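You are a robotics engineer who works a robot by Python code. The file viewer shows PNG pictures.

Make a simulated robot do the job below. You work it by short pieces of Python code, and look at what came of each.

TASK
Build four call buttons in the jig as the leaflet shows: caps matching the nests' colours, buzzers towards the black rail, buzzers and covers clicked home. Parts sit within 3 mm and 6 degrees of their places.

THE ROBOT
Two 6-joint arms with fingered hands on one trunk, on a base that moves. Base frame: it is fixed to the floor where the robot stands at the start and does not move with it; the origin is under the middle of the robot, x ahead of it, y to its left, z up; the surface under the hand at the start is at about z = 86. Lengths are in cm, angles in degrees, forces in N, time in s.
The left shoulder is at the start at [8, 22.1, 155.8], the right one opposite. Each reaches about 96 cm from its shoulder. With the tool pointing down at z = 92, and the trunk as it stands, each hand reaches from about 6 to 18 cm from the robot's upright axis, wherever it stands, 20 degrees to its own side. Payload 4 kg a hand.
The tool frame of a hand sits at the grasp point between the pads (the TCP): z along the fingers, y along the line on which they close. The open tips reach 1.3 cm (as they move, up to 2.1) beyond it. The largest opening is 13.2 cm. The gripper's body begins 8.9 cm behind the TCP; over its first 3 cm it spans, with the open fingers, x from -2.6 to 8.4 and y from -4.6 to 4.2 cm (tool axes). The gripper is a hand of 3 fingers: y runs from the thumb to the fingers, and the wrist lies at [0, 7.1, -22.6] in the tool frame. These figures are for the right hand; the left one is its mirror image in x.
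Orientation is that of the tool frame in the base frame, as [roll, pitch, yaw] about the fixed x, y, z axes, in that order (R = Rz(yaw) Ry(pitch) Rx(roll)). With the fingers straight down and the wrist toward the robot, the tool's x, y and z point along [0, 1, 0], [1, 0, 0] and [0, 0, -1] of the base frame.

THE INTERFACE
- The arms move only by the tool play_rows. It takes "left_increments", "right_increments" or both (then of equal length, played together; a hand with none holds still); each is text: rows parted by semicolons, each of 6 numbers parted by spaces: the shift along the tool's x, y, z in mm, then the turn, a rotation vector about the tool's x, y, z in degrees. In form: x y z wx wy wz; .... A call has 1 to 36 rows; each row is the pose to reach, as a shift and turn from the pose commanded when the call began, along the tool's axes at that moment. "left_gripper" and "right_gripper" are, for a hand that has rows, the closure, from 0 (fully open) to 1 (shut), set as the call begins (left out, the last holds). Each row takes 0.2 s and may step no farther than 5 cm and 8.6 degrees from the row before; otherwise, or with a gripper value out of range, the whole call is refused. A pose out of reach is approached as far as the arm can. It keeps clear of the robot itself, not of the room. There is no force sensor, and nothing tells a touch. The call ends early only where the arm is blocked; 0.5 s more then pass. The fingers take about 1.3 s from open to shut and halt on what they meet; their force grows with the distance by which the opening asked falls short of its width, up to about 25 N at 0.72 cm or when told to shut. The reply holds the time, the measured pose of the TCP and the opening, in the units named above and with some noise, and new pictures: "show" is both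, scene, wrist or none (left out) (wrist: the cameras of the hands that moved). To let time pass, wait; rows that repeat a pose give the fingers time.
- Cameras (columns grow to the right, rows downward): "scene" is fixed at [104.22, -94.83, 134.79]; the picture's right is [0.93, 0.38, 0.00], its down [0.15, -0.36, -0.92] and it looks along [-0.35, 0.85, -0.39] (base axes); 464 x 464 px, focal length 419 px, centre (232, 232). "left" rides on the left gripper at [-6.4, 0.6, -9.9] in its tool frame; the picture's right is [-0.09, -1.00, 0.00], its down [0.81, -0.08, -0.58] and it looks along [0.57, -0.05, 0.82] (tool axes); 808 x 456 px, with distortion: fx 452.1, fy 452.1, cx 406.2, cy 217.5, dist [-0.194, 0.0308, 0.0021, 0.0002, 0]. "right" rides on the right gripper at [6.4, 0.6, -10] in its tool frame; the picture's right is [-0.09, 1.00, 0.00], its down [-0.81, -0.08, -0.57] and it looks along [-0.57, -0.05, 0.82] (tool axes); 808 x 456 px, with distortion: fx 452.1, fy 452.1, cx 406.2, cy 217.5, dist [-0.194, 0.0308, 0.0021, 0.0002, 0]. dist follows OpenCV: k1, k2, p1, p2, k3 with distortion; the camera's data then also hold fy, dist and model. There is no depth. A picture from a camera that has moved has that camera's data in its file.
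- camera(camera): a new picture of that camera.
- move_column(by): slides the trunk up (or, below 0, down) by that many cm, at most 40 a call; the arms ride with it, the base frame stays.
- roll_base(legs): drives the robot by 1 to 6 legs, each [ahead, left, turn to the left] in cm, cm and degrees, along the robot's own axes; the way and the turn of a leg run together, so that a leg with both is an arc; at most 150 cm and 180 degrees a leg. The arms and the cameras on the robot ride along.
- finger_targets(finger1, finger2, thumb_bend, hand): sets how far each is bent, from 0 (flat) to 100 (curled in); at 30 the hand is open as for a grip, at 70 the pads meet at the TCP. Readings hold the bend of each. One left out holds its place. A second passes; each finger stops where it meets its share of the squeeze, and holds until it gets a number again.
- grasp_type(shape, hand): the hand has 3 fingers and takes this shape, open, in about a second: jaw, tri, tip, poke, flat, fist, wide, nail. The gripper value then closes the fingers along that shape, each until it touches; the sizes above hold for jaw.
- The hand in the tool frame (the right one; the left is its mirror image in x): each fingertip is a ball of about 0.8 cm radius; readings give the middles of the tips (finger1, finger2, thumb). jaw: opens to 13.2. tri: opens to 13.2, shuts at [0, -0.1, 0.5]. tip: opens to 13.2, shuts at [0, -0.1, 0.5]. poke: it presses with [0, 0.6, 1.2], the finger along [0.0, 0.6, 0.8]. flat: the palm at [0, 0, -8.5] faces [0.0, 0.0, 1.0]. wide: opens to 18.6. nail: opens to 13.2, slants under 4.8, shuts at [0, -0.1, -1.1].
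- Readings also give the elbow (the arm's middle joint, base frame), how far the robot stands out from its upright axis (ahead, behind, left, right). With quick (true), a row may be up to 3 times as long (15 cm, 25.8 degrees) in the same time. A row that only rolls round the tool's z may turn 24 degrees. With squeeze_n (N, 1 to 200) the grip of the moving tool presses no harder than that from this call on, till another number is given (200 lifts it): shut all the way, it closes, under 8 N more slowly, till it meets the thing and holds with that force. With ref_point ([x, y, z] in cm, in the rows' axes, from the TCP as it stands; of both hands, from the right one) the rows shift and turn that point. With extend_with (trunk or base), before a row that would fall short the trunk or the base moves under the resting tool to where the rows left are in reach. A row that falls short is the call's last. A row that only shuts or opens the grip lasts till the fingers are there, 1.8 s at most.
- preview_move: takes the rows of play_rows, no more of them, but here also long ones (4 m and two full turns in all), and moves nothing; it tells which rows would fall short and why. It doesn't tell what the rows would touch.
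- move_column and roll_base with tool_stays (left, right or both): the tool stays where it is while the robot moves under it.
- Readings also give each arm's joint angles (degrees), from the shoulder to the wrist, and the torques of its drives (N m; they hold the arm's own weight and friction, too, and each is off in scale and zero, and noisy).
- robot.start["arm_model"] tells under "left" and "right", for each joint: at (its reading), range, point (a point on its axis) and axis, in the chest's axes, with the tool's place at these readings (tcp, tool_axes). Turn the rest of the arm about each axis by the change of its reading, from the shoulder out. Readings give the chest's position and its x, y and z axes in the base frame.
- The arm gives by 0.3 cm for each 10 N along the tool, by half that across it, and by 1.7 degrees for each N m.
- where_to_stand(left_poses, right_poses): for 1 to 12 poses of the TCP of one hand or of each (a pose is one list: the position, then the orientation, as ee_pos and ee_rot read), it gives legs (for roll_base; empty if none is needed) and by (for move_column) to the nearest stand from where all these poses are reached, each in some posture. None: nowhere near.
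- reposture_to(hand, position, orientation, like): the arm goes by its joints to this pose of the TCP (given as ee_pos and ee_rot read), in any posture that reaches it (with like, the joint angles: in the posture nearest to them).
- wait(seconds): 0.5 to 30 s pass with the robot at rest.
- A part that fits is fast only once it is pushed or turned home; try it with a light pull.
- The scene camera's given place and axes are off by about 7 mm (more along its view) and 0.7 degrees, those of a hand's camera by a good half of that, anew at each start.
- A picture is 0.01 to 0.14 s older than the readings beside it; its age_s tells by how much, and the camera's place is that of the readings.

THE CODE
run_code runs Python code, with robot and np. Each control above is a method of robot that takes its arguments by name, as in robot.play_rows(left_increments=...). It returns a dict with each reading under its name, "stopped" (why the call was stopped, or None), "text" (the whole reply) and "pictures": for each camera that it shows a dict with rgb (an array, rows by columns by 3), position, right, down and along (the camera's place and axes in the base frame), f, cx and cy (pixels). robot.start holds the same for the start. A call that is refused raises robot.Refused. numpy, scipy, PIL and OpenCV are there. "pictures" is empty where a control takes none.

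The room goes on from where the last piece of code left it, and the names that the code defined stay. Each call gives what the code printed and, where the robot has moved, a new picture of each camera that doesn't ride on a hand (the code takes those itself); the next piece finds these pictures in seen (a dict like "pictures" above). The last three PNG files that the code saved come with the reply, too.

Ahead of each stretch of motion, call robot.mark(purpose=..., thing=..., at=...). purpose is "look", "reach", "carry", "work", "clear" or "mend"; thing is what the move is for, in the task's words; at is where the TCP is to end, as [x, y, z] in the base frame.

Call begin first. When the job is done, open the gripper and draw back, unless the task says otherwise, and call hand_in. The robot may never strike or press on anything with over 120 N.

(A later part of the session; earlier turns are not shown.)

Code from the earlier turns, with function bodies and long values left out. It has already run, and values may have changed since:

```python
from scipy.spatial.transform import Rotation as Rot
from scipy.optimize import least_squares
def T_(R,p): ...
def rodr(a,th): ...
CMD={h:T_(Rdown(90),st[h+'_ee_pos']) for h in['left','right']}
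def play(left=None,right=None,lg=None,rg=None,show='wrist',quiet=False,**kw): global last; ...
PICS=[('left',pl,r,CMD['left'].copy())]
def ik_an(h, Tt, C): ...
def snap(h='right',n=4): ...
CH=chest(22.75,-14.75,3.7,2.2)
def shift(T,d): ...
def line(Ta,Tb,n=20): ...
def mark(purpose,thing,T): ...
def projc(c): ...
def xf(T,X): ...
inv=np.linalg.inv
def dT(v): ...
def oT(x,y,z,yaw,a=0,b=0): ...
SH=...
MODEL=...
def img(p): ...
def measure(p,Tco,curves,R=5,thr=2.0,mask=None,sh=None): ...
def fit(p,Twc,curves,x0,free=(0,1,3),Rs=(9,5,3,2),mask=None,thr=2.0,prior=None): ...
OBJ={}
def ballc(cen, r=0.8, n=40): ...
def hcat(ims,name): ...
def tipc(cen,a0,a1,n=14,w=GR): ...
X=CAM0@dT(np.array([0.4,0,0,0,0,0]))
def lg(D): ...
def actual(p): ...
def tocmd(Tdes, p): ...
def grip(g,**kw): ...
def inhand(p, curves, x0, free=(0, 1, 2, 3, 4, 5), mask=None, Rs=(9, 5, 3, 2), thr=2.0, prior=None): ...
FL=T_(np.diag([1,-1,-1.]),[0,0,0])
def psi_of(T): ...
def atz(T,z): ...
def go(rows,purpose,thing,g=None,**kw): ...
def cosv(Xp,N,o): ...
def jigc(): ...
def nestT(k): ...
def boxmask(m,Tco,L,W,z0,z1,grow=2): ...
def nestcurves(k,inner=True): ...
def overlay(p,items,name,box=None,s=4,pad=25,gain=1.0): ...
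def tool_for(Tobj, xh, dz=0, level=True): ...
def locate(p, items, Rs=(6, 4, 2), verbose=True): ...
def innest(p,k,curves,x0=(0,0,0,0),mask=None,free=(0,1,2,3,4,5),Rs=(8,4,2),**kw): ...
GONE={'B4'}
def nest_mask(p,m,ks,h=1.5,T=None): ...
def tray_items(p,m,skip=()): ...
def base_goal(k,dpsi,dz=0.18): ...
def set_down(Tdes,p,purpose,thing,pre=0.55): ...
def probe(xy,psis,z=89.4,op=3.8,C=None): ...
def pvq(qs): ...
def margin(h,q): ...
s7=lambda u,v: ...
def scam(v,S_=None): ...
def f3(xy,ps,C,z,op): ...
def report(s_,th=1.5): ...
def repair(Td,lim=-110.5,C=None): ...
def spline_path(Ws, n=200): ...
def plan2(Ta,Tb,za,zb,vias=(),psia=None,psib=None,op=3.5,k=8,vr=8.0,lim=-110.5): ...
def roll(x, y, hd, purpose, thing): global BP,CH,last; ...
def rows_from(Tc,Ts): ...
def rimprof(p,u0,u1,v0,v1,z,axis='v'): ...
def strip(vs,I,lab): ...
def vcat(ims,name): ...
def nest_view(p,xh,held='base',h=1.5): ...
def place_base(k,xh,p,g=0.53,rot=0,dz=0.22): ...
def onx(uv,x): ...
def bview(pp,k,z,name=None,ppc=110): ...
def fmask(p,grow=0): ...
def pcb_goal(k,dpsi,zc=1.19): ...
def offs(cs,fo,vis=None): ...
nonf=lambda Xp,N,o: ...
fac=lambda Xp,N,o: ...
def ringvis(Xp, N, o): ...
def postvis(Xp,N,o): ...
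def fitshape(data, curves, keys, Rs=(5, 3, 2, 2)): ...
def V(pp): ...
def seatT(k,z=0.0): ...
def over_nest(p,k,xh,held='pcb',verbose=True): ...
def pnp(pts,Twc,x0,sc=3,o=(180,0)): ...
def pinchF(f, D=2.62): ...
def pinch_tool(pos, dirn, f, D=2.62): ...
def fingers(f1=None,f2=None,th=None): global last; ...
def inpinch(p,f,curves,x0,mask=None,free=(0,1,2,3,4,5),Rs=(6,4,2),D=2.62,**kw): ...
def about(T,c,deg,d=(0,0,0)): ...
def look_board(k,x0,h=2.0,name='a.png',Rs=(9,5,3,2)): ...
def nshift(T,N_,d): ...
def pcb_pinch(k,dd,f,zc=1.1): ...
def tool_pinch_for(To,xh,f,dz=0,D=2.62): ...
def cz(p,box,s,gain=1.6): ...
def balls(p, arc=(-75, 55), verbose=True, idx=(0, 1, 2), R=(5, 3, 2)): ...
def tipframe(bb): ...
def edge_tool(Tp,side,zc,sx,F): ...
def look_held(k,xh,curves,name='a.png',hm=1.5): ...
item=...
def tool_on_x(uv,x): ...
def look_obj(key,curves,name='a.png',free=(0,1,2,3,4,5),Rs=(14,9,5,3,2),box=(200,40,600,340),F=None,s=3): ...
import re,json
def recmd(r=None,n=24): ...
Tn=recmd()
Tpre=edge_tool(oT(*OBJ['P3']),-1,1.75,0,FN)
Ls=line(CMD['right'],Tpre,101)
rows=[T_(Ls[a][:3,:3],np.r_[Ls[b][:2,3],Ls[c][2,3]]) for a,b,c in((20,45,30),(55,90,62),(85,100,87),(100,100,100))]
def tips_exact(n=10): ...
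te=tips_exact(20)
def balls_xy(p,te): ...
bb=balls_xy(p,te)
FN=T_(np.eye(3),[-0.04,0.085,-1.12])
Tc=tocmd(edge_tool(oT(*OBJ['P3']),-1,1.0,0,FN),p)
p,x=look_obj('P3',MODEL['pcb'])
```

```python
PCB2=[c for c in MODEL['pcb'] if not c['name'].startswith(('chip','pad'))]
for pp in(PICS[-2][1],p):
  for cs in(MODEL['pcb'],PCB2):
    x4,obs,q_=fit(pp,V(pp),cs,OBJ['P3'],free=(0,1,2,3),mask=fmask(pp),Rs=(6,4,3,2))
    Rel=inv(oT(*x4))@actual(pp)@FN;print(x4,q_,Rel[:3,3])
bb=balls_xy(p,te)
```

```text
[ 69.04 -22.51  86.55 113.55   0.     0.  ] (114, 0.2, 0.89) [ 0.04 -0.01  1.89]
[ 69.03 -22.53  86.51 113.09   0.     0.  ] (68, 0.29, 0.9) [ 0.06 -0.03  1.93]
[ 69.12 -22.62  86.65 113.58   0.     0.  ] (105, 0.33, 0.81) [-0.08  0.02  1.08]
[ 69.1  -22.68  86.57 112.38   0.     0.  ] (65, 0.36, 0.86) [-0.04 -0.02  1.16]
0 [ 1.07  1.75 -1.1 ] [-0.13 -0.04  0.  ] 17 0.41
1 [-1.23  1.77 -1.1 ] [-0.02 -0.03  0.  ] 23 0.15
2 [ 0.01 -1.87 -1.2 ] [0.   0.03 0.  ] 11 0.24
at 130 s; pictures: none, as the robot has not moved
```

```python
OBJ['P3']=np.array([69.11,-22.64,86.62,113.5,0,0])
T1=nshift(CMD['right'],oT(*OBJ['P3']),[0.05,0,0.08]);mark('reach','board',T1)
r=play(right=[T1,T1,T1],rg=0.96,show=None,squeeze_n=2);print(r['right_fingertips'],r['right_bend'])
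def hold(x0,curves=None,name='a.png',box=(270,80,520,290),s=5):
    curves=MODEL['pcb'] if curves is None else curves
    p=snap(n=5);xh,item,q_=inhand(p,curves,list(x0),mask=fmask(p),Rs=(7,4,3,2));print('in hand',xh,q_)
    overlay(p,[item],name,box=box,s=s,gain=1.2);return p,xh
p,xh=hold([0,-0.08,0.0,0,0,0])
```

```text
t 130.7 stopped None base [23.62, -18.72, 3.4] chest [23.4, -18.81, 158.12]
right [68.92, -22.48, 86.5] [180.0, 0.0, 113.7] w 1.09 q [-22.2, 20.1, 0.0, 50.2, 1.5, -110.2, 2.0] err [-0.07  0.03  0.06] [-0.09  0.05 -0.18]
[[1.19, 1.28, -1.12], [-1.3, 1.23, -1.15], [-0.04, -1.34, -1.26]] [72.0, 73.0, 54.0]
in hand [ 0.07 -0.06  0.12  3.22 -0.98 -0.52] (57, 0.24, 0.96)
at 131 s; pictures: scene, a.png
```

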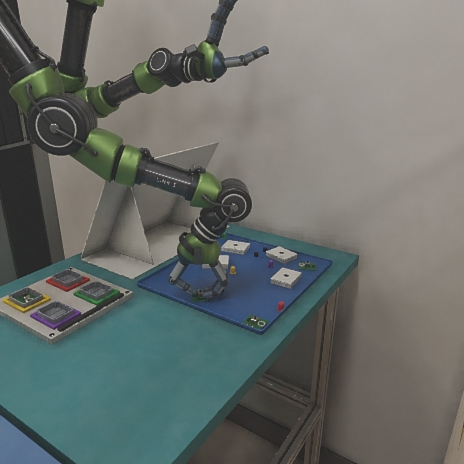

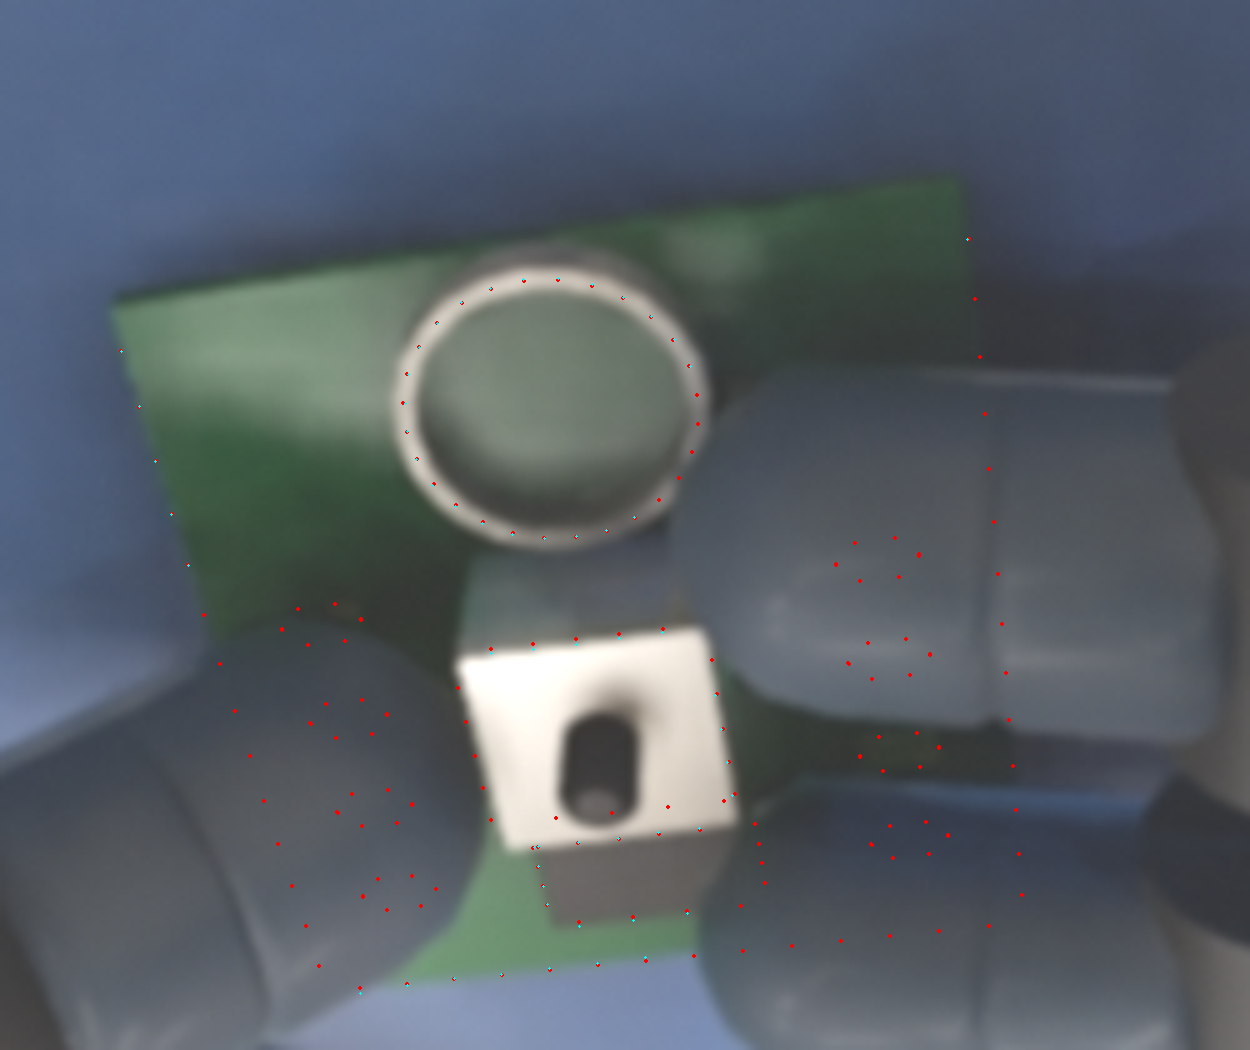

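```python
def pose6(T):
    yaw=np.degrees(np.arctan2(T[1,0],T[0,0]));rv=np.degrees(Rot.from_matrix(rodr([0,0,1],-np.radians(yaw))@T[:3,:3]).as_rotvec());return np.r_[T[:3,3],yaw,rv[:2]]
xb=pose6(actual(p)@FL@oT(*xh));print(xb);xb[4:]=0;OBJ['P3']=xb
Tc=tocmd(edge_tool(oT(*xb),-1,1.0,0.02,FN),p);Tc[2,3]=CMD['right'][2,3];print(lg(inv(CMD['right'])@Tc))
rows=[shift(CMD['right'],[0,0,0.25]),shift(Tc,[0,0,0.3]),Tc]
r=go(rows,'reach','board',g=0.875,squeeze_n=12);print(r['right_fingertips'])
p,xh=hold([0,-0.08,0.1,0,0,0])
```

```text
[ 69.02 -22.37  86.63 116.97  -0.99  -0.54]
[ 0.12 -0.03 -0.    0.   -0.03 -3.22]
t 131.7 stopped None base [23.61, -18.72, 3.4] chest [23.37, -18.8, 158.13]
right [68.8, -22.32, 86.52] [-179.9, 0.1, 116.6] w 1.65 q [-23.0, 20.3, 0.0, 50.0, -0.2, -110.3, -0.1] err [-0.11  0.09  0.08] [ 0.   -0.03  0.14]
[[1.14, 1.58, -1.11], [-1.16, 1.6, -1.04], [0.01, -1.75, -1.22]]
in hand [-0.1  -0.07  0.05  2.76 -0.7  -0.99] (83, 0.24, 0.9)
at 132 s; pictures: scene, a.png
```

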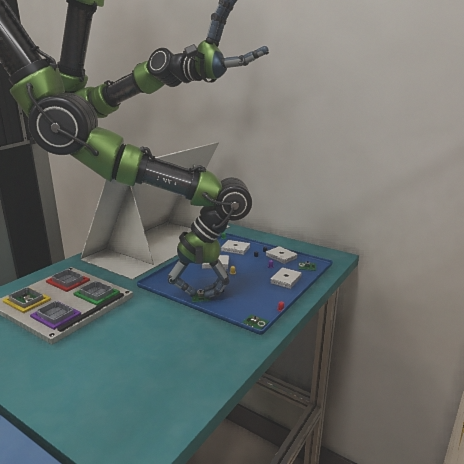

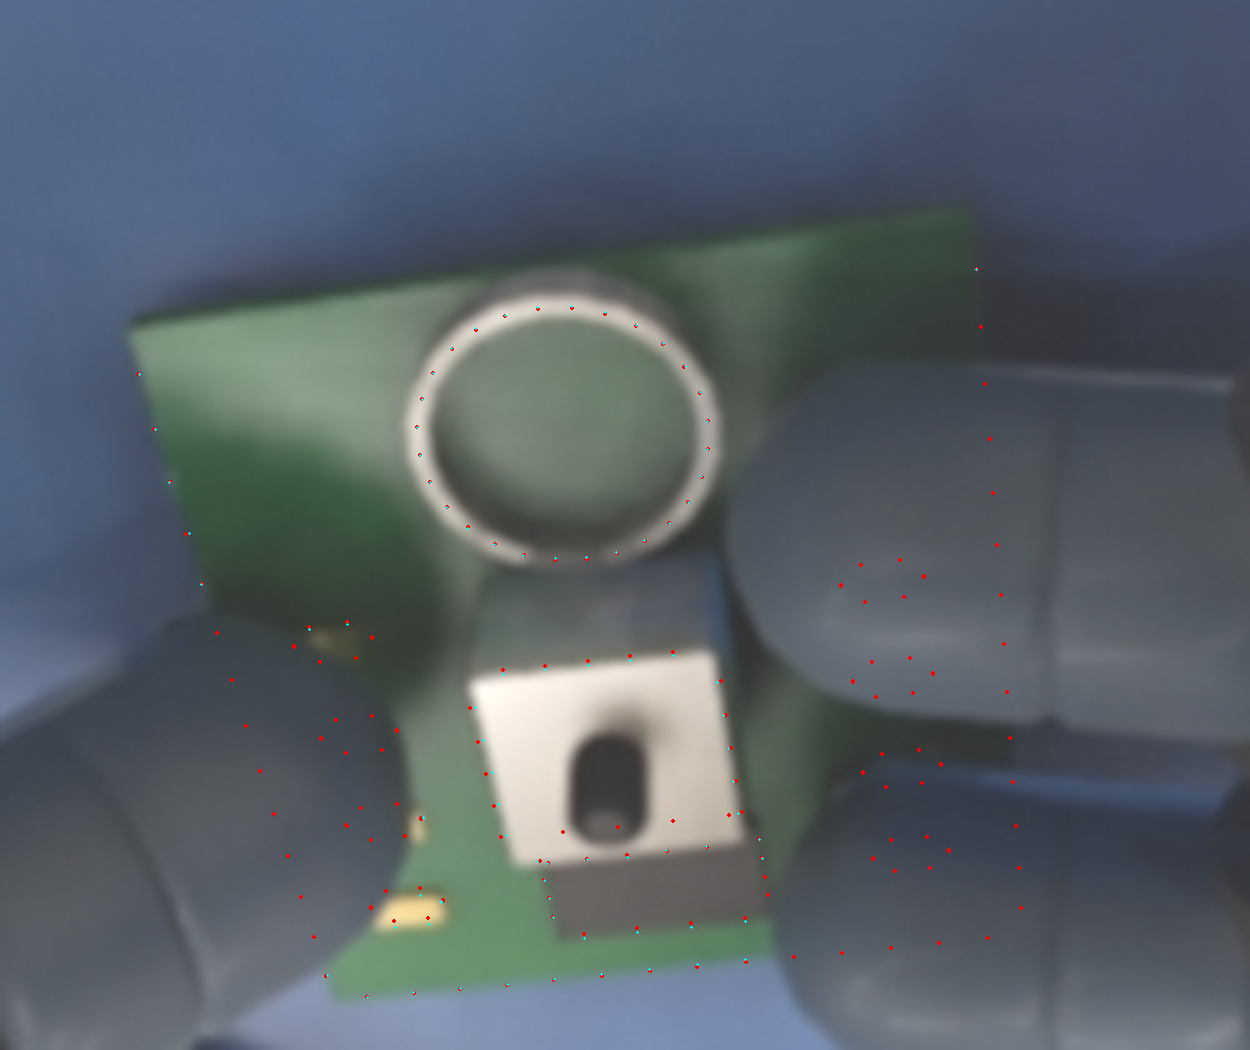

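```python
mark('reach','board',CMD['right'])
r=grip(0.962,squeeze_n=2)
p,xh=hold(xh)
def vgap(r,xh):
    Tt=FL@oT(*xh);out=[]
    for t in np.array(r['right_fingertips']):
        t=t-np.array([0.04,0,0]);c=xf(inv(Tt),t)[0];d=c-np.clip(c,[-.6,-.6,0],[.6,.6,1.0]);out.append([np.linalg.norm(d)-.8,*d])
    print('gap,dx,dy,dz\n',np.array(out))
vgap(r,xh)
```

```text
t 132.7 stopped None base [23.61, -18.72, 3.4] chest [23.36, -18.81, 158.12]
right [68.79, -22.31, 86.5] [-179.9, 0.0, 116.6] w 0.85 q [-22.9, 20.3, 0.0, 50.0, -0.1, -110.3, -0.2] err [-0.12  0.1   0.06] [0.   0.07 0.14]
[[1.17, 1.34, -1.06], [-1.21, 1.19, -1.02], [-0.04, -1.25, -1.23]] [72.0, 73.0, 55.0]
in hand [-0.06 -0.07  0.09  5.62 -1.43 -0.71] (56, 0.2, 0.96)
gap,dx,dy,dz
 [[ 0.14  0.47 -0.81  0.  ]
 [ 0.   -0.68 -0.43  0.  ]
 [-0.1   0.    0.68  0.17]]
at 133 s; pictures: scene, a.png
```

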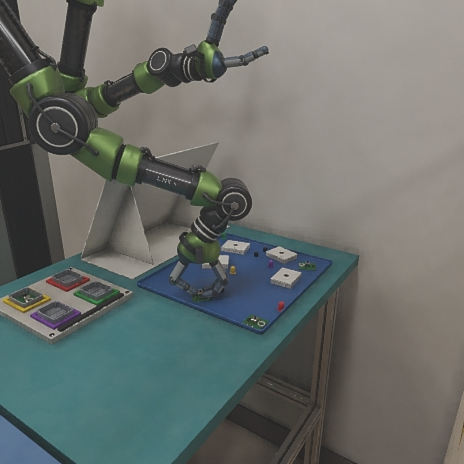

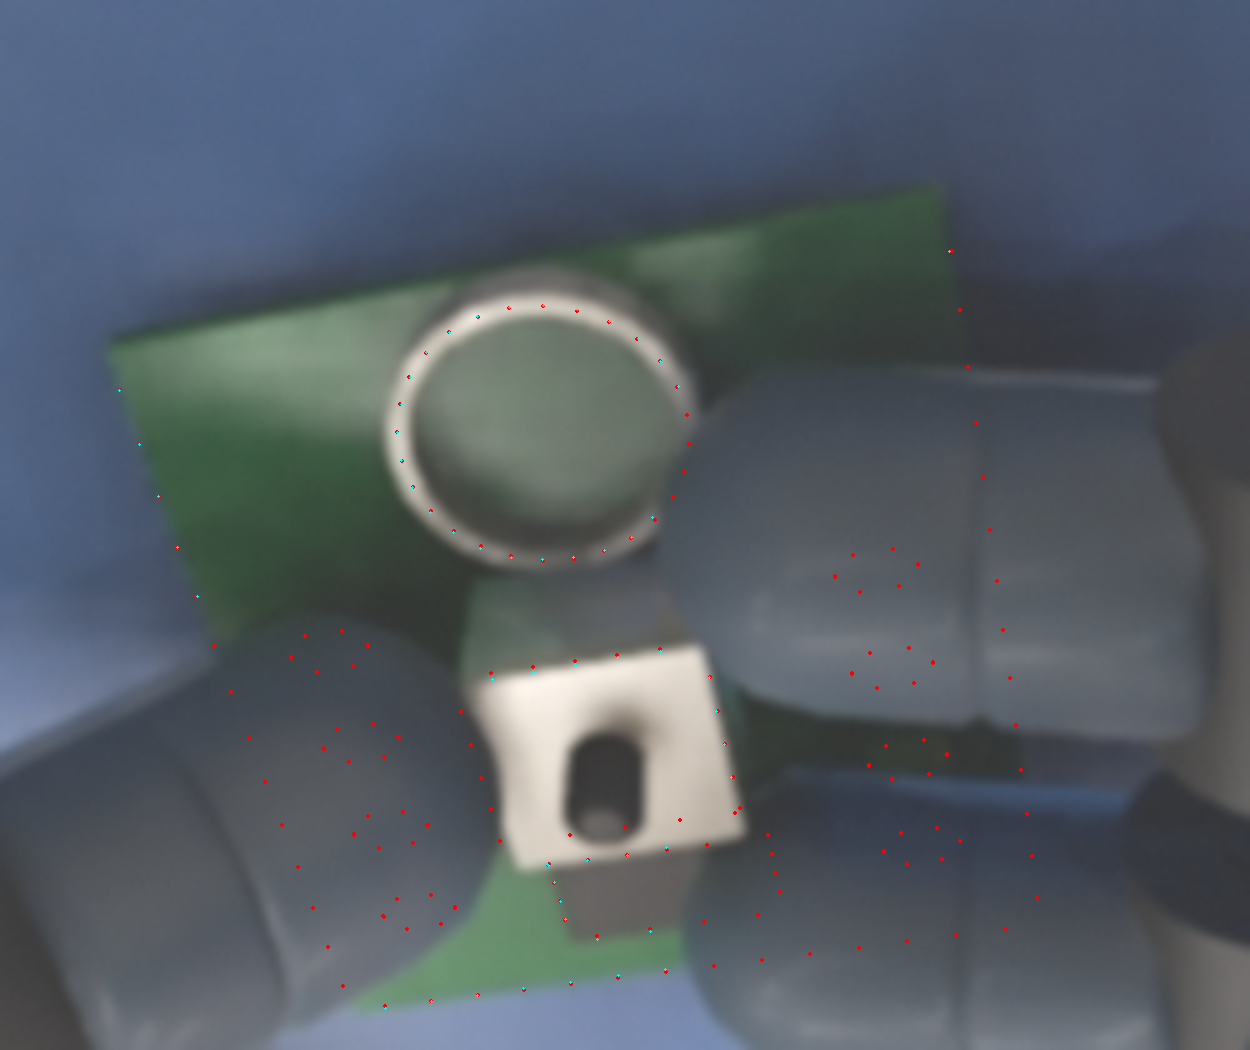

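```python
T0=CMD['right'].copy();xh0=xh.copy()
def tilt_away(T,deg):
    # lean the tool's top toward the robot (eases joint 6 when the fingers point ahead)
    return T@dT([0,0,0,-deg,0,0])
rows=[tilt_away(shift(T0,[0,0,d]),a) for d,a in((0.5,0),(1.1,0.5),(1.6,1.5))]
print([ik_an('right',T,CH)[5].round(1) for T in rows])
r=go(rows,'carry','board');print(r['right_fingertips'])
p,xh=hold(xh);print(xh-xh0)
```

```text
[np.float64(-110.7), np.float64(-111.9), np.float64(-112.7)]
t 133.9 stopped None base [23.61, -18.72, 3.4] chest [23.38, -18.82, 158.12]
right [68.75, -22.39, 88.12] [178.6, 0.1, 116.7] w 0.81 q [-23.0, 17.1, 0.0, 57.9, -0.2, -113.5, 0.0] err [-0.16  0.02  0.08] [ 0.   -0.03  0.04]
[[1.17, 1.16, -1.07], [-1.23, 1.1, -1.09], [-0.04, -1.25, -1.23]]
in hand [-0.03 -0.09  0.11  9.82 -2.48 -1.2 ] (57, 0.23, 0.95)
[ 0.04 -0.03  0.01  4.2  -1.05 -0.49]
at 134 s; pictures: scene, a.png
```

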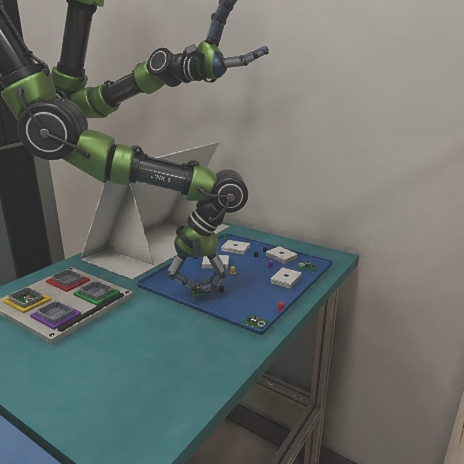

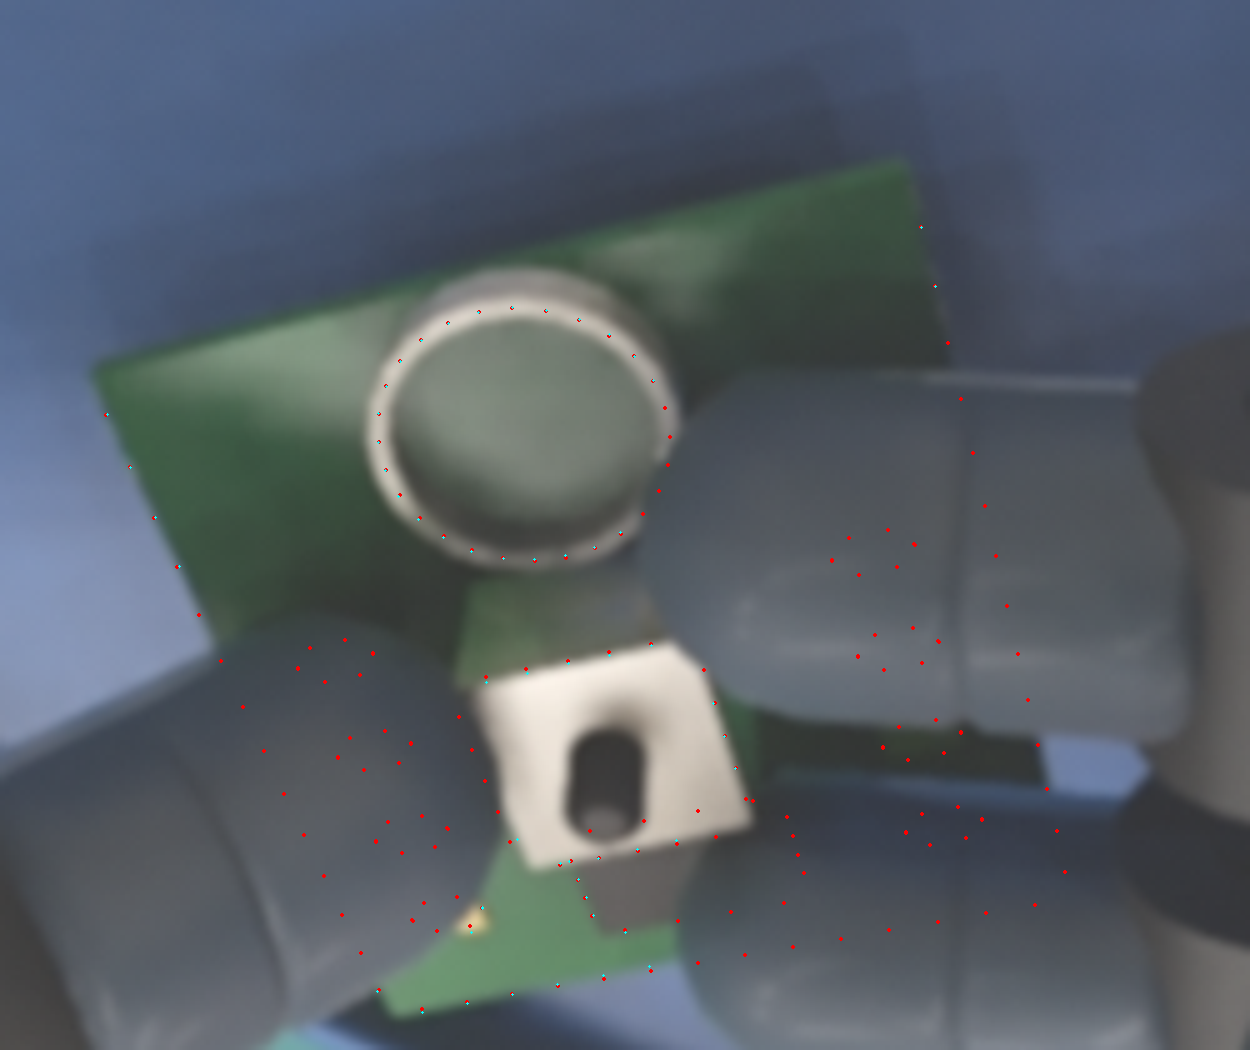

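```python
ims=[];xp=None
for i in(43,44,45,46):
    p_=PICS[i][1];m=fmask(p_)
    if i<46:
        x0=pose6(FL@inv(actual(p_))@oT(77.6,-8.17,86.59,93.18)) if xp is None else xp
        x,item,q_=inhand(p_,MODEL['pcb'],list(x0),mask=m);xp=x;print(i,x,q_)
    im=overlay(p_,[item],None,box=(270,60,500,270),s=4,gain=1.3);ims.append(im)
hcat(ims[:2],'a.png');hcat(ims[2:],'b.png')
```

```text
43 [   0.71    0.02   -1.6  -152.63   -0.15   -0.34] (118, 0.19, 0.99)
44 [   0.73    0.3    -1.58 -152.38   -1.16   -0.28] (97, 0.18, 0.99)
45 [   0.7     0.33   -1.7  -156.06   -0.93   -2.66] (110, 0.21, 0.95)
at 134 s; pictures: a.png, b.png
```

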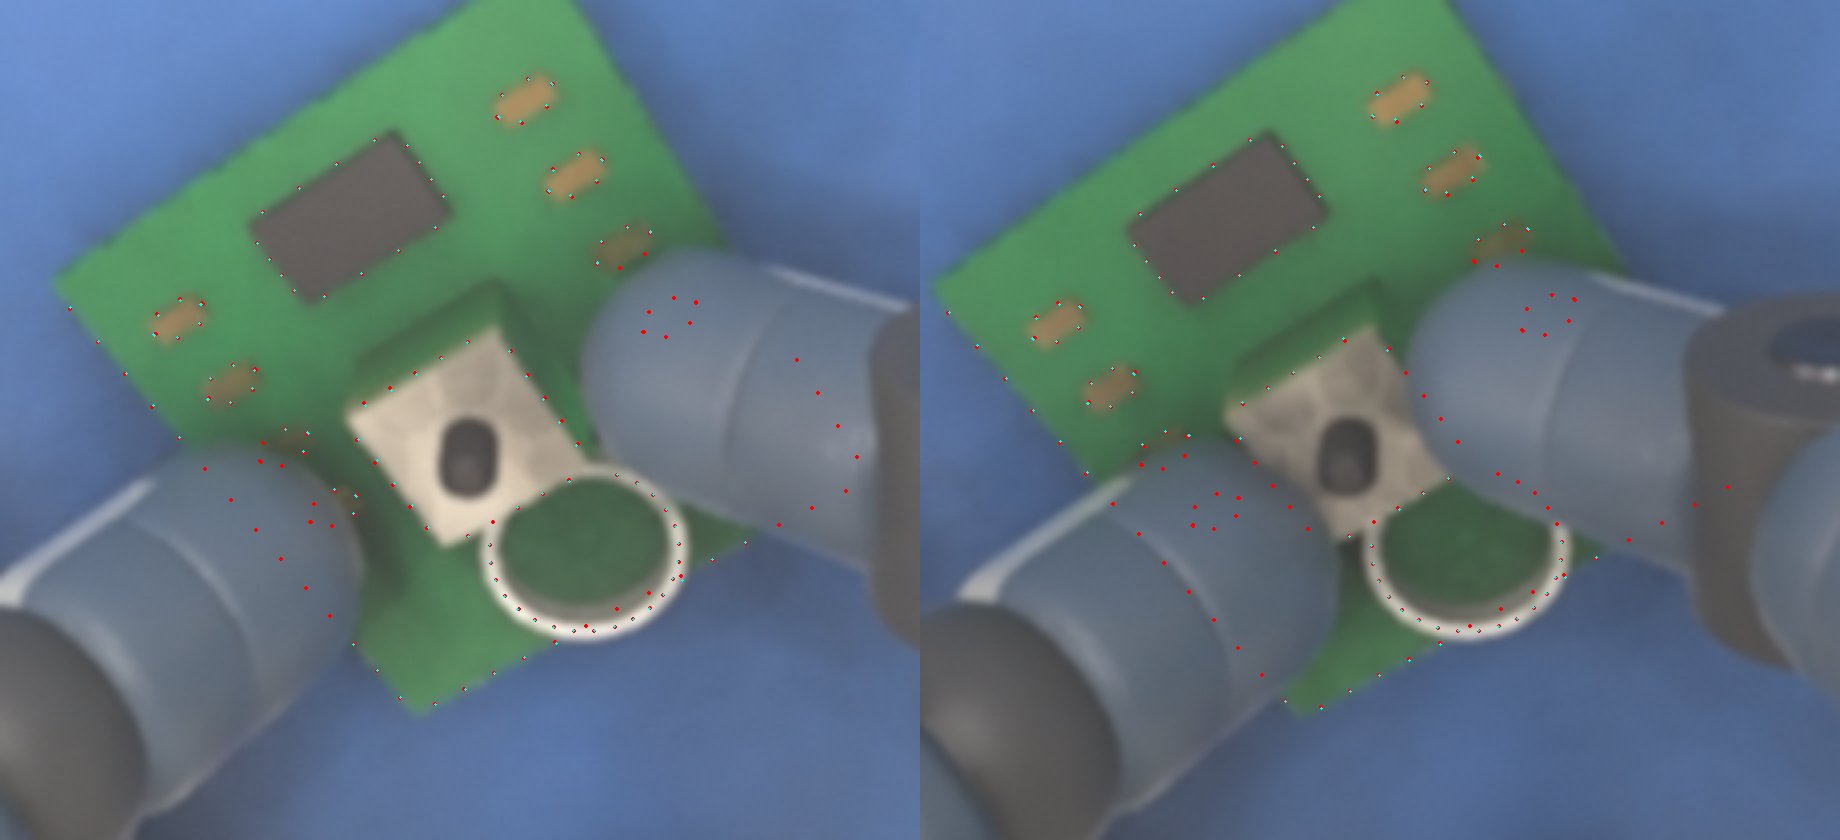

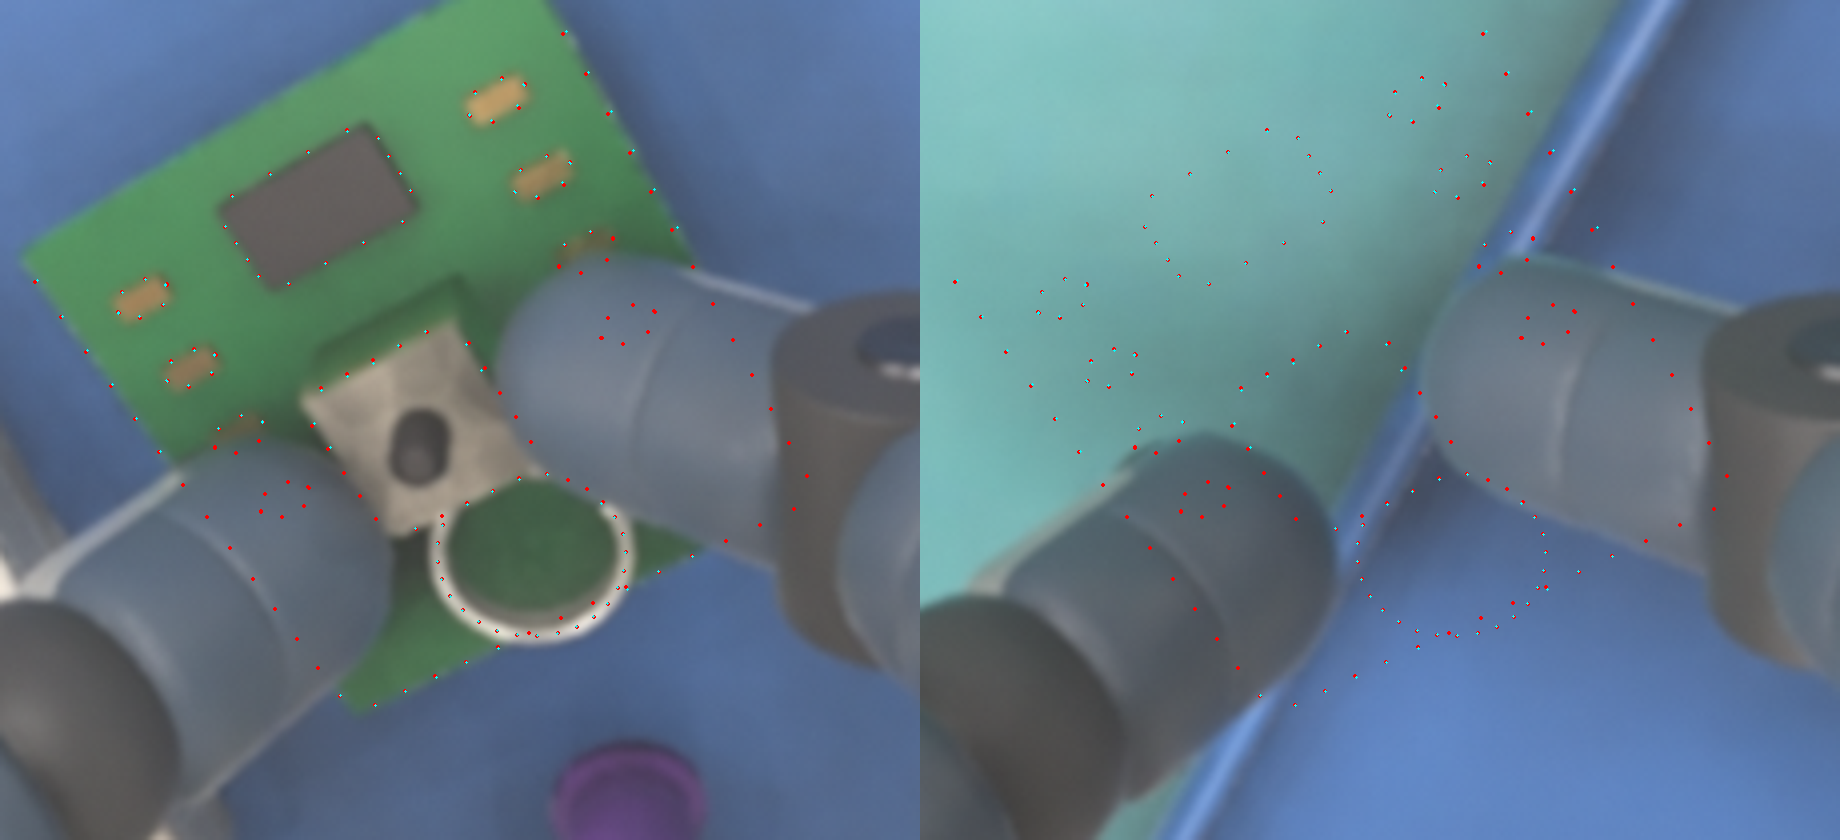

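```python
for k in('red','green'):print(k);probe(nestT(k)[:2,3],[-127,-77],z=88.3,op=2.5)
def pinchN(f,gap=2.75):
    # nail shape: frame between the balls of thumb and finger f (y thumb->finger, z down like the tool), camera offset included
    sx=1.2 if f==1 else -1.2;a=np.degrees(np.arcsin(sx/gap))
    return T_(rodr([0,0,1],-np.radians(a)),[sx/2-0.04,-0.04,-1.12])
F1=pinchN(1);F2=pinchN(2)
xb=pose6(T0@FL@oT(*xh));xb=pose6(shift(actual(p),[0,0,-1.6])@dT([0,0,0,1.5,0,0])@FL@oT(*xh));xb[4:]=0;print(xb)
Tpre=tocmd(edge_tool(oT(*xb),-1,1.6,0,F1),p);print(Tpre[:3,3],psi_of(Tpre),ik_an('right',Tpre,CH))
rows=[tilt_away(shift(T0,[0,0,d]),a) for d,a in((0.9,0.4),(0.3,0),(0.05,0))]
r=go(rows,'mend','board')
rows=[rows[-1]]+[shift(rows[-1],[0,0,0.25])]+[atz(T,z) for T,z in zip(line(rows[-1],Tpre,4)[1:],[Tpre[2,3]-.1,Tpre[2,3],Tpre[2,3]])]
r=go(rows,'mend','board',g=0.84,squeeze_n=12);print(r['right_fingertips'])
OBJ['P3']=xb;p,x=look_obj('P3',MODEL['pcb'],F=F1)
```

```text
red
 psi -127  q [ -69.  -45.  109.  -26.  -29. -142.] m 21 cl 4.9  q [ -69.  -47.  116.  -23.  -33. -145.] m 19 cl 4.9
 psi -77  q [-26. -41. 109.  44. -63.  88.] m 25 cl 4.9  q [-26. -43. 115.  43. -66.  91.] m 23 cl 4.9
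green
 psi -127  q [-13. -36. 107.  34. -42. 124.] m 29 cl 6.1  q [-13. -38. 113.  32. -46. 127.] m 28 cl 6.2
 psi -77  q [ -4. -29. 103.  40. -82.  76.] m 20 cl 5.0  q [ -4. -30. 110.  40. -86.  79.] m 20 cl 5.0
[ 68.9  -22.39  86.62 126.59   0.     0.  ]
[ 69.14 -22.93  87.03] 10.715782957667956 [ -19.82   19.94    0.     50.97    8.76 -110.21   12.7 ]
t 134.9 stopped None base [23.61, -18.72, 3.4] chest [23.41, -18.81, 158.12]
right [68.94, -22.42, 86.54] [-179.7, 0.1, 116.7] w 0.81 q [-22.8, 20.4, 0.0, 50.0, -0.2, -110.5, -0.3] err [ 0.03 -0.01  0.05] [ 0.2  -0.03  0.04]
t 137.1 stopped None base [23.61, -18.72, 3.4] chest [23.38, -18.83, 158.12]
right [69.2, -22.98, 87.01] [-179.8, 0.2, 100.6] w 2.02 q [-19.8, 19.2, 0.0, 52.6, 8.7, -111.0, 13.1] err [ 0.06 -0.05 -0.02] [ 0.17 -0.26  0.12]
[[1.2, 1.78, -1.13], [-1.17, 1.93, -1.09], [0.02, -1.99, -1.23]]
P3 [ 69.04 -22.46  86.54 125.43   0.18  -0.07] (120, 0.3, 0.95)
 tips in part [0.03 0.09 1.58] y axis -88.91 tilt [-0.11  0.12]
at 137 s; pictures: scene, a.png
```

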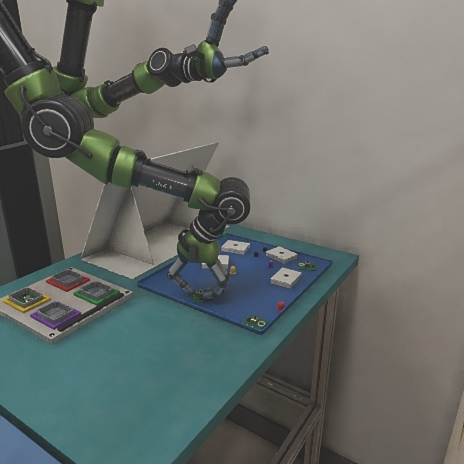

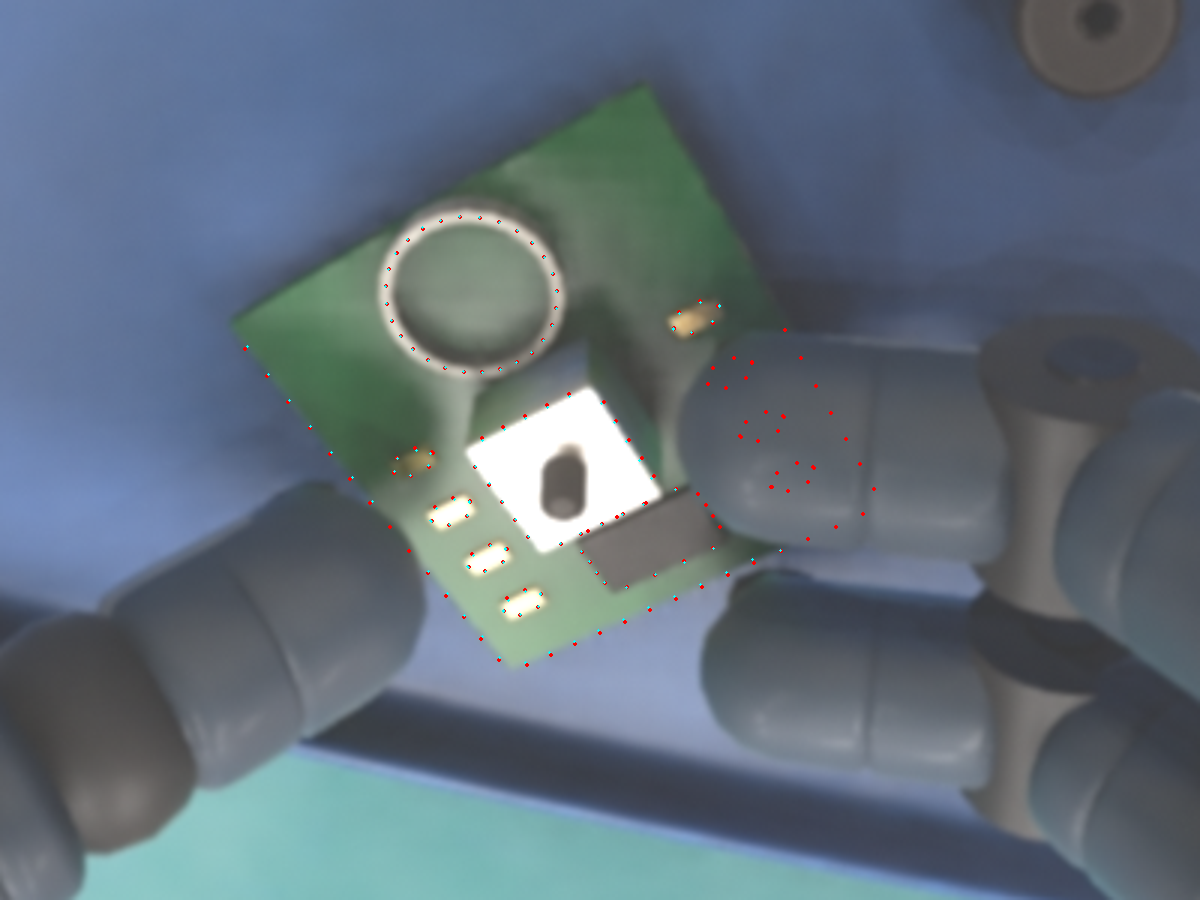

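```python
OBJ['P3']=x.copy();OBJ['P3'][4:]=0
Tc=tocmd(edge_tool(oT(*OBJ['P3']),-1,0.97,0.0,F1),p)
r=go(line(CMD['right'],Tc,3)[1:],'reach','board',g=0.886)
p,xh=hold(pose6(FL@inv(actual(p))@shift(oT(*OBJ['P3']),[0,0,.55])))
def pgap(xh,F):
    Rel=inv(FL@oT(*xh))@F;print('pinch in part',Rel[:3,3],'axis %.1f'%psi_of(Rel),'tilt',np.degrees(Rel[:2,2]))
pgap(xh,F1)
r=grip(0.99,squeeze_n=2.5)
p,xh=hold(xh);pgap(xh,F1);vgap(r,xh)
```

```text
t 138.1 stopped None base [23.61, -18.72, 3.4] chest [23.38, -18.82, 158.12]
right [69.12, -22.79, 86.57] [179.8, -0.4, 99.4] w 1.56 q [-19.6, 19.5, 0.0, 51.3, 9.7, -109.3, 13.6] err [-0.1   0.11  0.15] [0.02 0.17 0.23]
in hand [ 0.35  0.08  0.08 25.77 -0.56 -0.02] (82, 0.27, 0.89)
pinch in part [ 0.17 -0.14  1.04] axis -89.9 tilt [-0.02  0.56]
t 139.1 stopped None base [23.61, -18.72, 3.4] chest [23.39, -18.81, 158.12]
right [69.15, -22.76, 86.56] [179.8, -0.3, 99.5] w 0.47 q [-19.6, 19.6, 0.0, 51.1, 9.7, -109.3, 13.6] err [-0.07  0.14  0.14] [0.02 0.08 0.13]
[[1.2, 1.35, -1.07], [-1.23, 0.61, -1.08], [0.07, -1.06, -1.34]] [72.0, 76.0, 56.0]
in hand [ 0.36 -0.12  0.17 24.9  -1.15  0.56] (45, 0.19, 0.96)
pinch in part [0.24 0.05 0.95] axis -89.0 tilt [0.56 1.15]
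gap,dx,dy,dz
 [[ 0.07  0.   -0.87  0.  ]
 [ 0.29 -1.09  0.    0.  ]
 [-0.18  0.    0.59  0.19]]
at 139 s; pictures: scene, a.png
```

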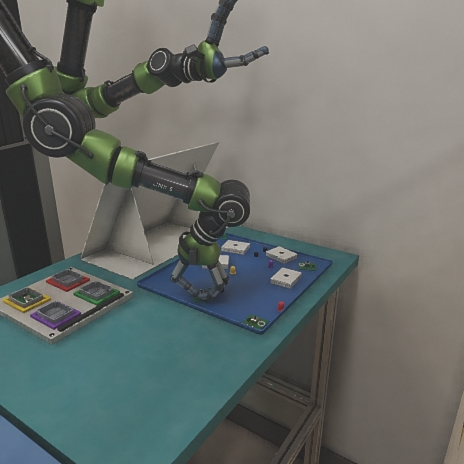

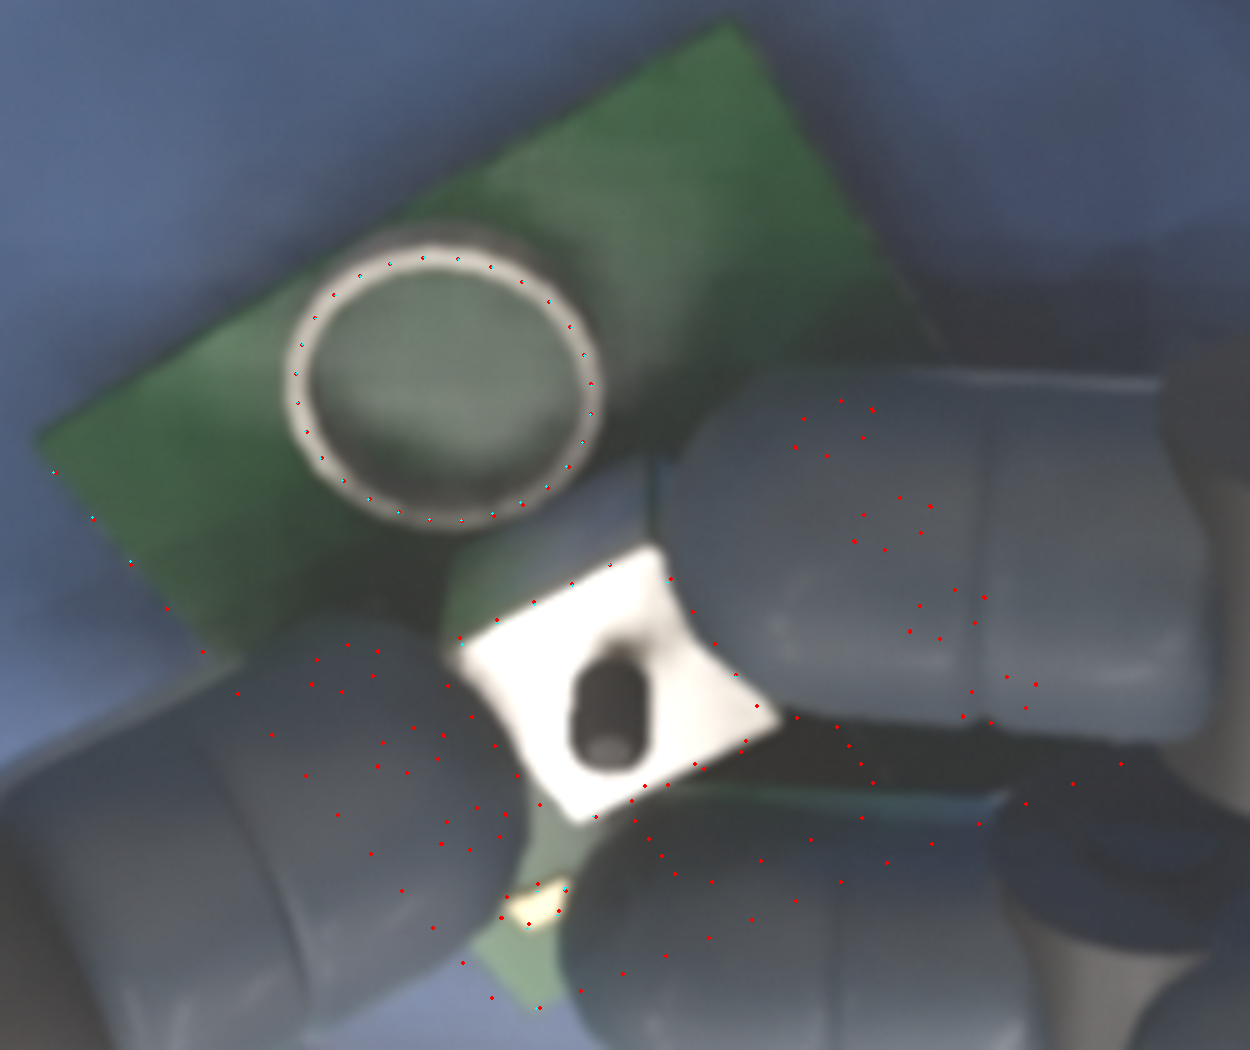

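```python
T0=CMD['right'].copy();xh0=xh.copy()
rows=[tilt_away(shift(T0,[0,0,d]),a) for d,a in((0.5,0),(1.1,0.3),(1.6,1.0))]
r=go(rows,'carry','board');print(r['right_fingertips'])
p,xh=hold(xh);print(xh-xh0);pgap(xh,F1)
```

```text
t 140.3 stopped None base [23.61, -18.72, 3.4] chest [23.37, -18.83, 158.12]
right [69.07, -22.92, 88.01] [178.8, -0.2, 99.6] w 0.44 q [-19.7, 17.1, 0.0, 57.7, 9.5, -112.4, 14.4] err [-0.15 -0.02 -0.01] [ 0.02 -0.02  0.03]
[[1.22, 1.24, -1.02], [-1.16, 0.73, -1.2], [0.04, -1.12, -1.12]]
in hand [ 0.34 -0.11  0.01 27.27  0.83 -0.44] (52, 0.13, 0.94)
[-0.02  0.01 -0.16  2.37  1.97 -1.  ]
pinch in part [0.27 0.05 1.1 ] axis -91.4 tilt [-0.44 -0.83]
at 140 s; pictures: scene, a.png
```

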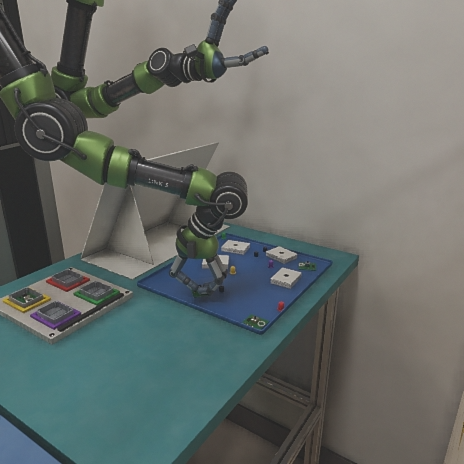

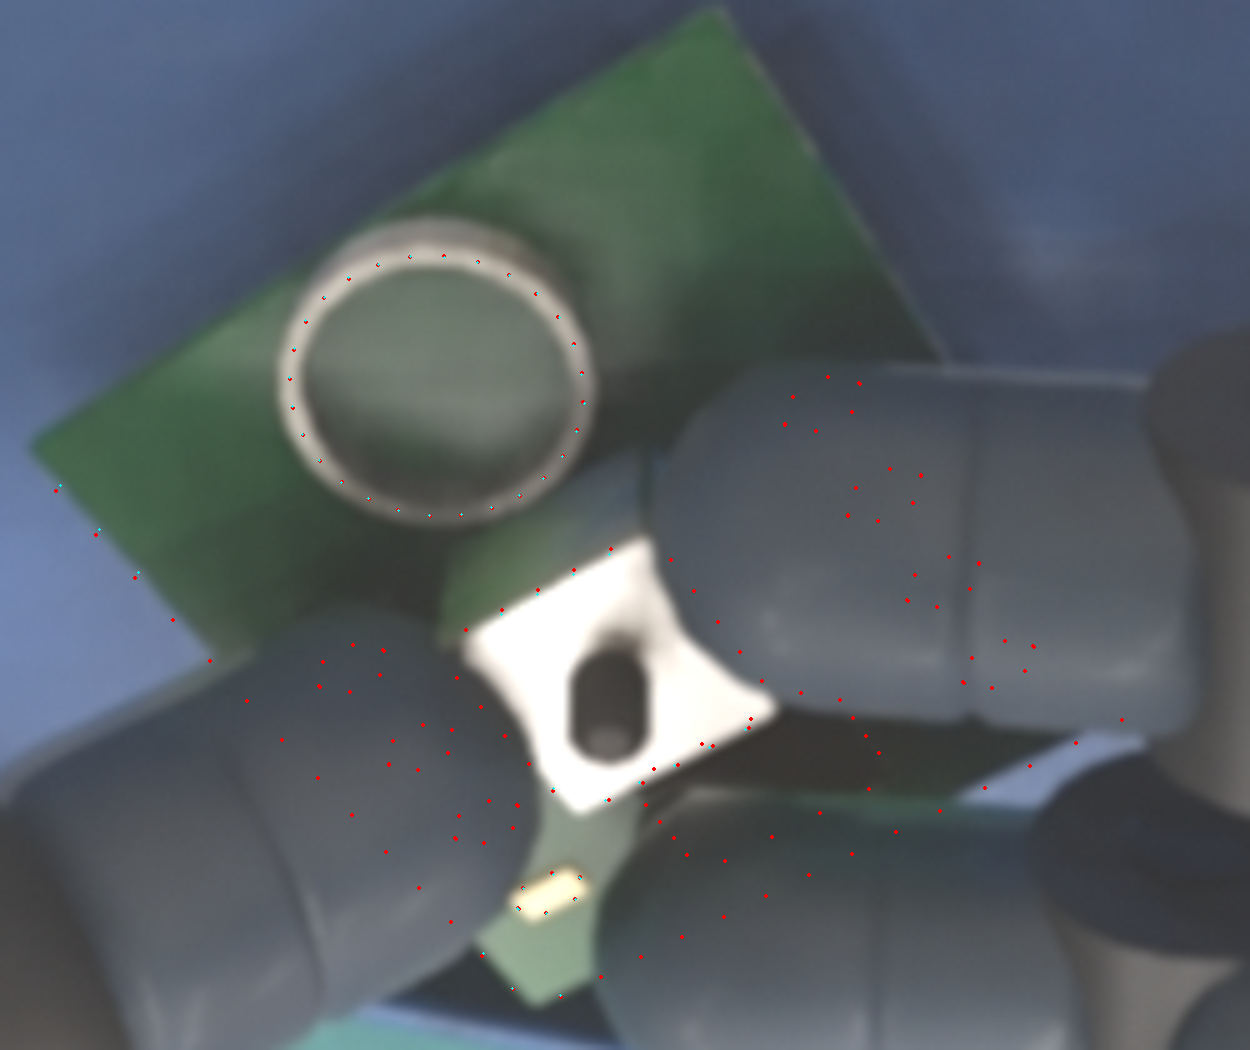

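```python
GONE.add('P3');xh=np.array([0.34,-0.11,0.08,26.8,0,0])
N_=nestT('green')@oT(0,0.06,0,0)
Tb=tool_for(N_@oT(0,0,1.42+0.4,0),xh);Tb=shift(Tb,[-0.05,-0.05,-0.1]);print(Tb[:3,3],psi_of(Tb))
rows,ok=plan2(CMD['right'],Tb,88.2,89.8,vias=[(59.5,-27.5,89.5,-62)],psia=9,psib=-128,op=2.0,vr=8.4,lim=-110.5);print(ok)
for T in rows:print(T[:3,3],round(psi_of(T)),np.degrees(T[:2,2]).round(),ik_an('right',T,CH).round())
```

```text
[ 47.99 -31.01  89.19] -128.88753162895833
rows 18 joint margin 3.9 stand clear 5.7 max dq [ 4.  4.  0.  5.  5.  8. 11.] tilt 4 
 low z [86.9 87.1 87.4 87.6 87.7 87.9 88.  88.1 88.2 88.2 88.3 88.3 88.4 88.4 88.5 88.5 88.4 87.9] 
 q end [-16. -37.   0. 109.  31. -41. 130.]
True
[ 68.94 -23.06  88.24] 7 [4. 1.] [ -19.   15.    0.   62.   11. -111.   17.]
[ 67.96 -23.61  88.45] -2 [4. 1.] [ -18.   12.    0.   66.   15. -111.   24.]
[ 66.9  -24.18  88.64] -10 [3. 1.] [ -17.   10.    0.   69.   20. -111.   31.]
[ 65.78 -24.76  88.83] -18 [1. 0.] [ -15.    8.    0.   72.   24. -110.   39.]
[ 64.64 -25.31  89.01] -26 [1. 0.] [ -14.    5.    0.   75.   28. -108.   46.]
[ 63.49 -25.85  89.16] -35 [1. 0.] [ -13.    1.    0.   80.   31. -106.   52.]
[ 62.31 -26.36  89.29] -43 [1. 0.] [ -11.   -2.    0.   83.   34. -103.   59.]
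[ 61.09 -26.87  89.4 ] -51 [1. 0.] [-10.  -5.   0.  87.  36. -99.  65.]
[ 59.85 -27.36  89.48] -60 [1. 0.] [ -9.  -9.   0.  91.  38. -95.  71.]
[ 58.56 -27.84  89.54] -68 [1. 0.] [ -8. -12.   0.  94.  39. -90.  77.]
[ 57.24 -28.31  89.6 ] -76 [0. 0.] [ -8. -16.   0.  97.  40. -85.  82.]
[ 55.88 -28.77  89.65] -85 [0. 0.] [ -7. -19.   0. 100.  41. -79.  88.]
[ 54.47 -29.22  89.7 ] -93 [0. 0.] [ -7. -23.   0. 102.  41. -73.  94.]
[ 53.03 -29.66  89.74] -101 [0. 0.] [ -8. -27.   0. 105.  40. -66. 100.]
[ 51.54 -30.09  89.77] -110 [0. 0.] [ -9. -30.   0. 107.  39. -59. 107.]
[ 50.01 -30.5   89.79] -118 [0. 0.] [-11. -33.   0. 108.  37. -52. 116.]
[ 48.45 -30.9   89.7 ] -126 [0. 0.] [-15. -37.   0. 110.  33. -44. 127.]
[ 47.99 -31.01  89.19] -129 [ 0. -0.] [-16. -37.   0. 109.  31. -41. 130.]
at 140 s; pictures: none, as the robot has not moved
```

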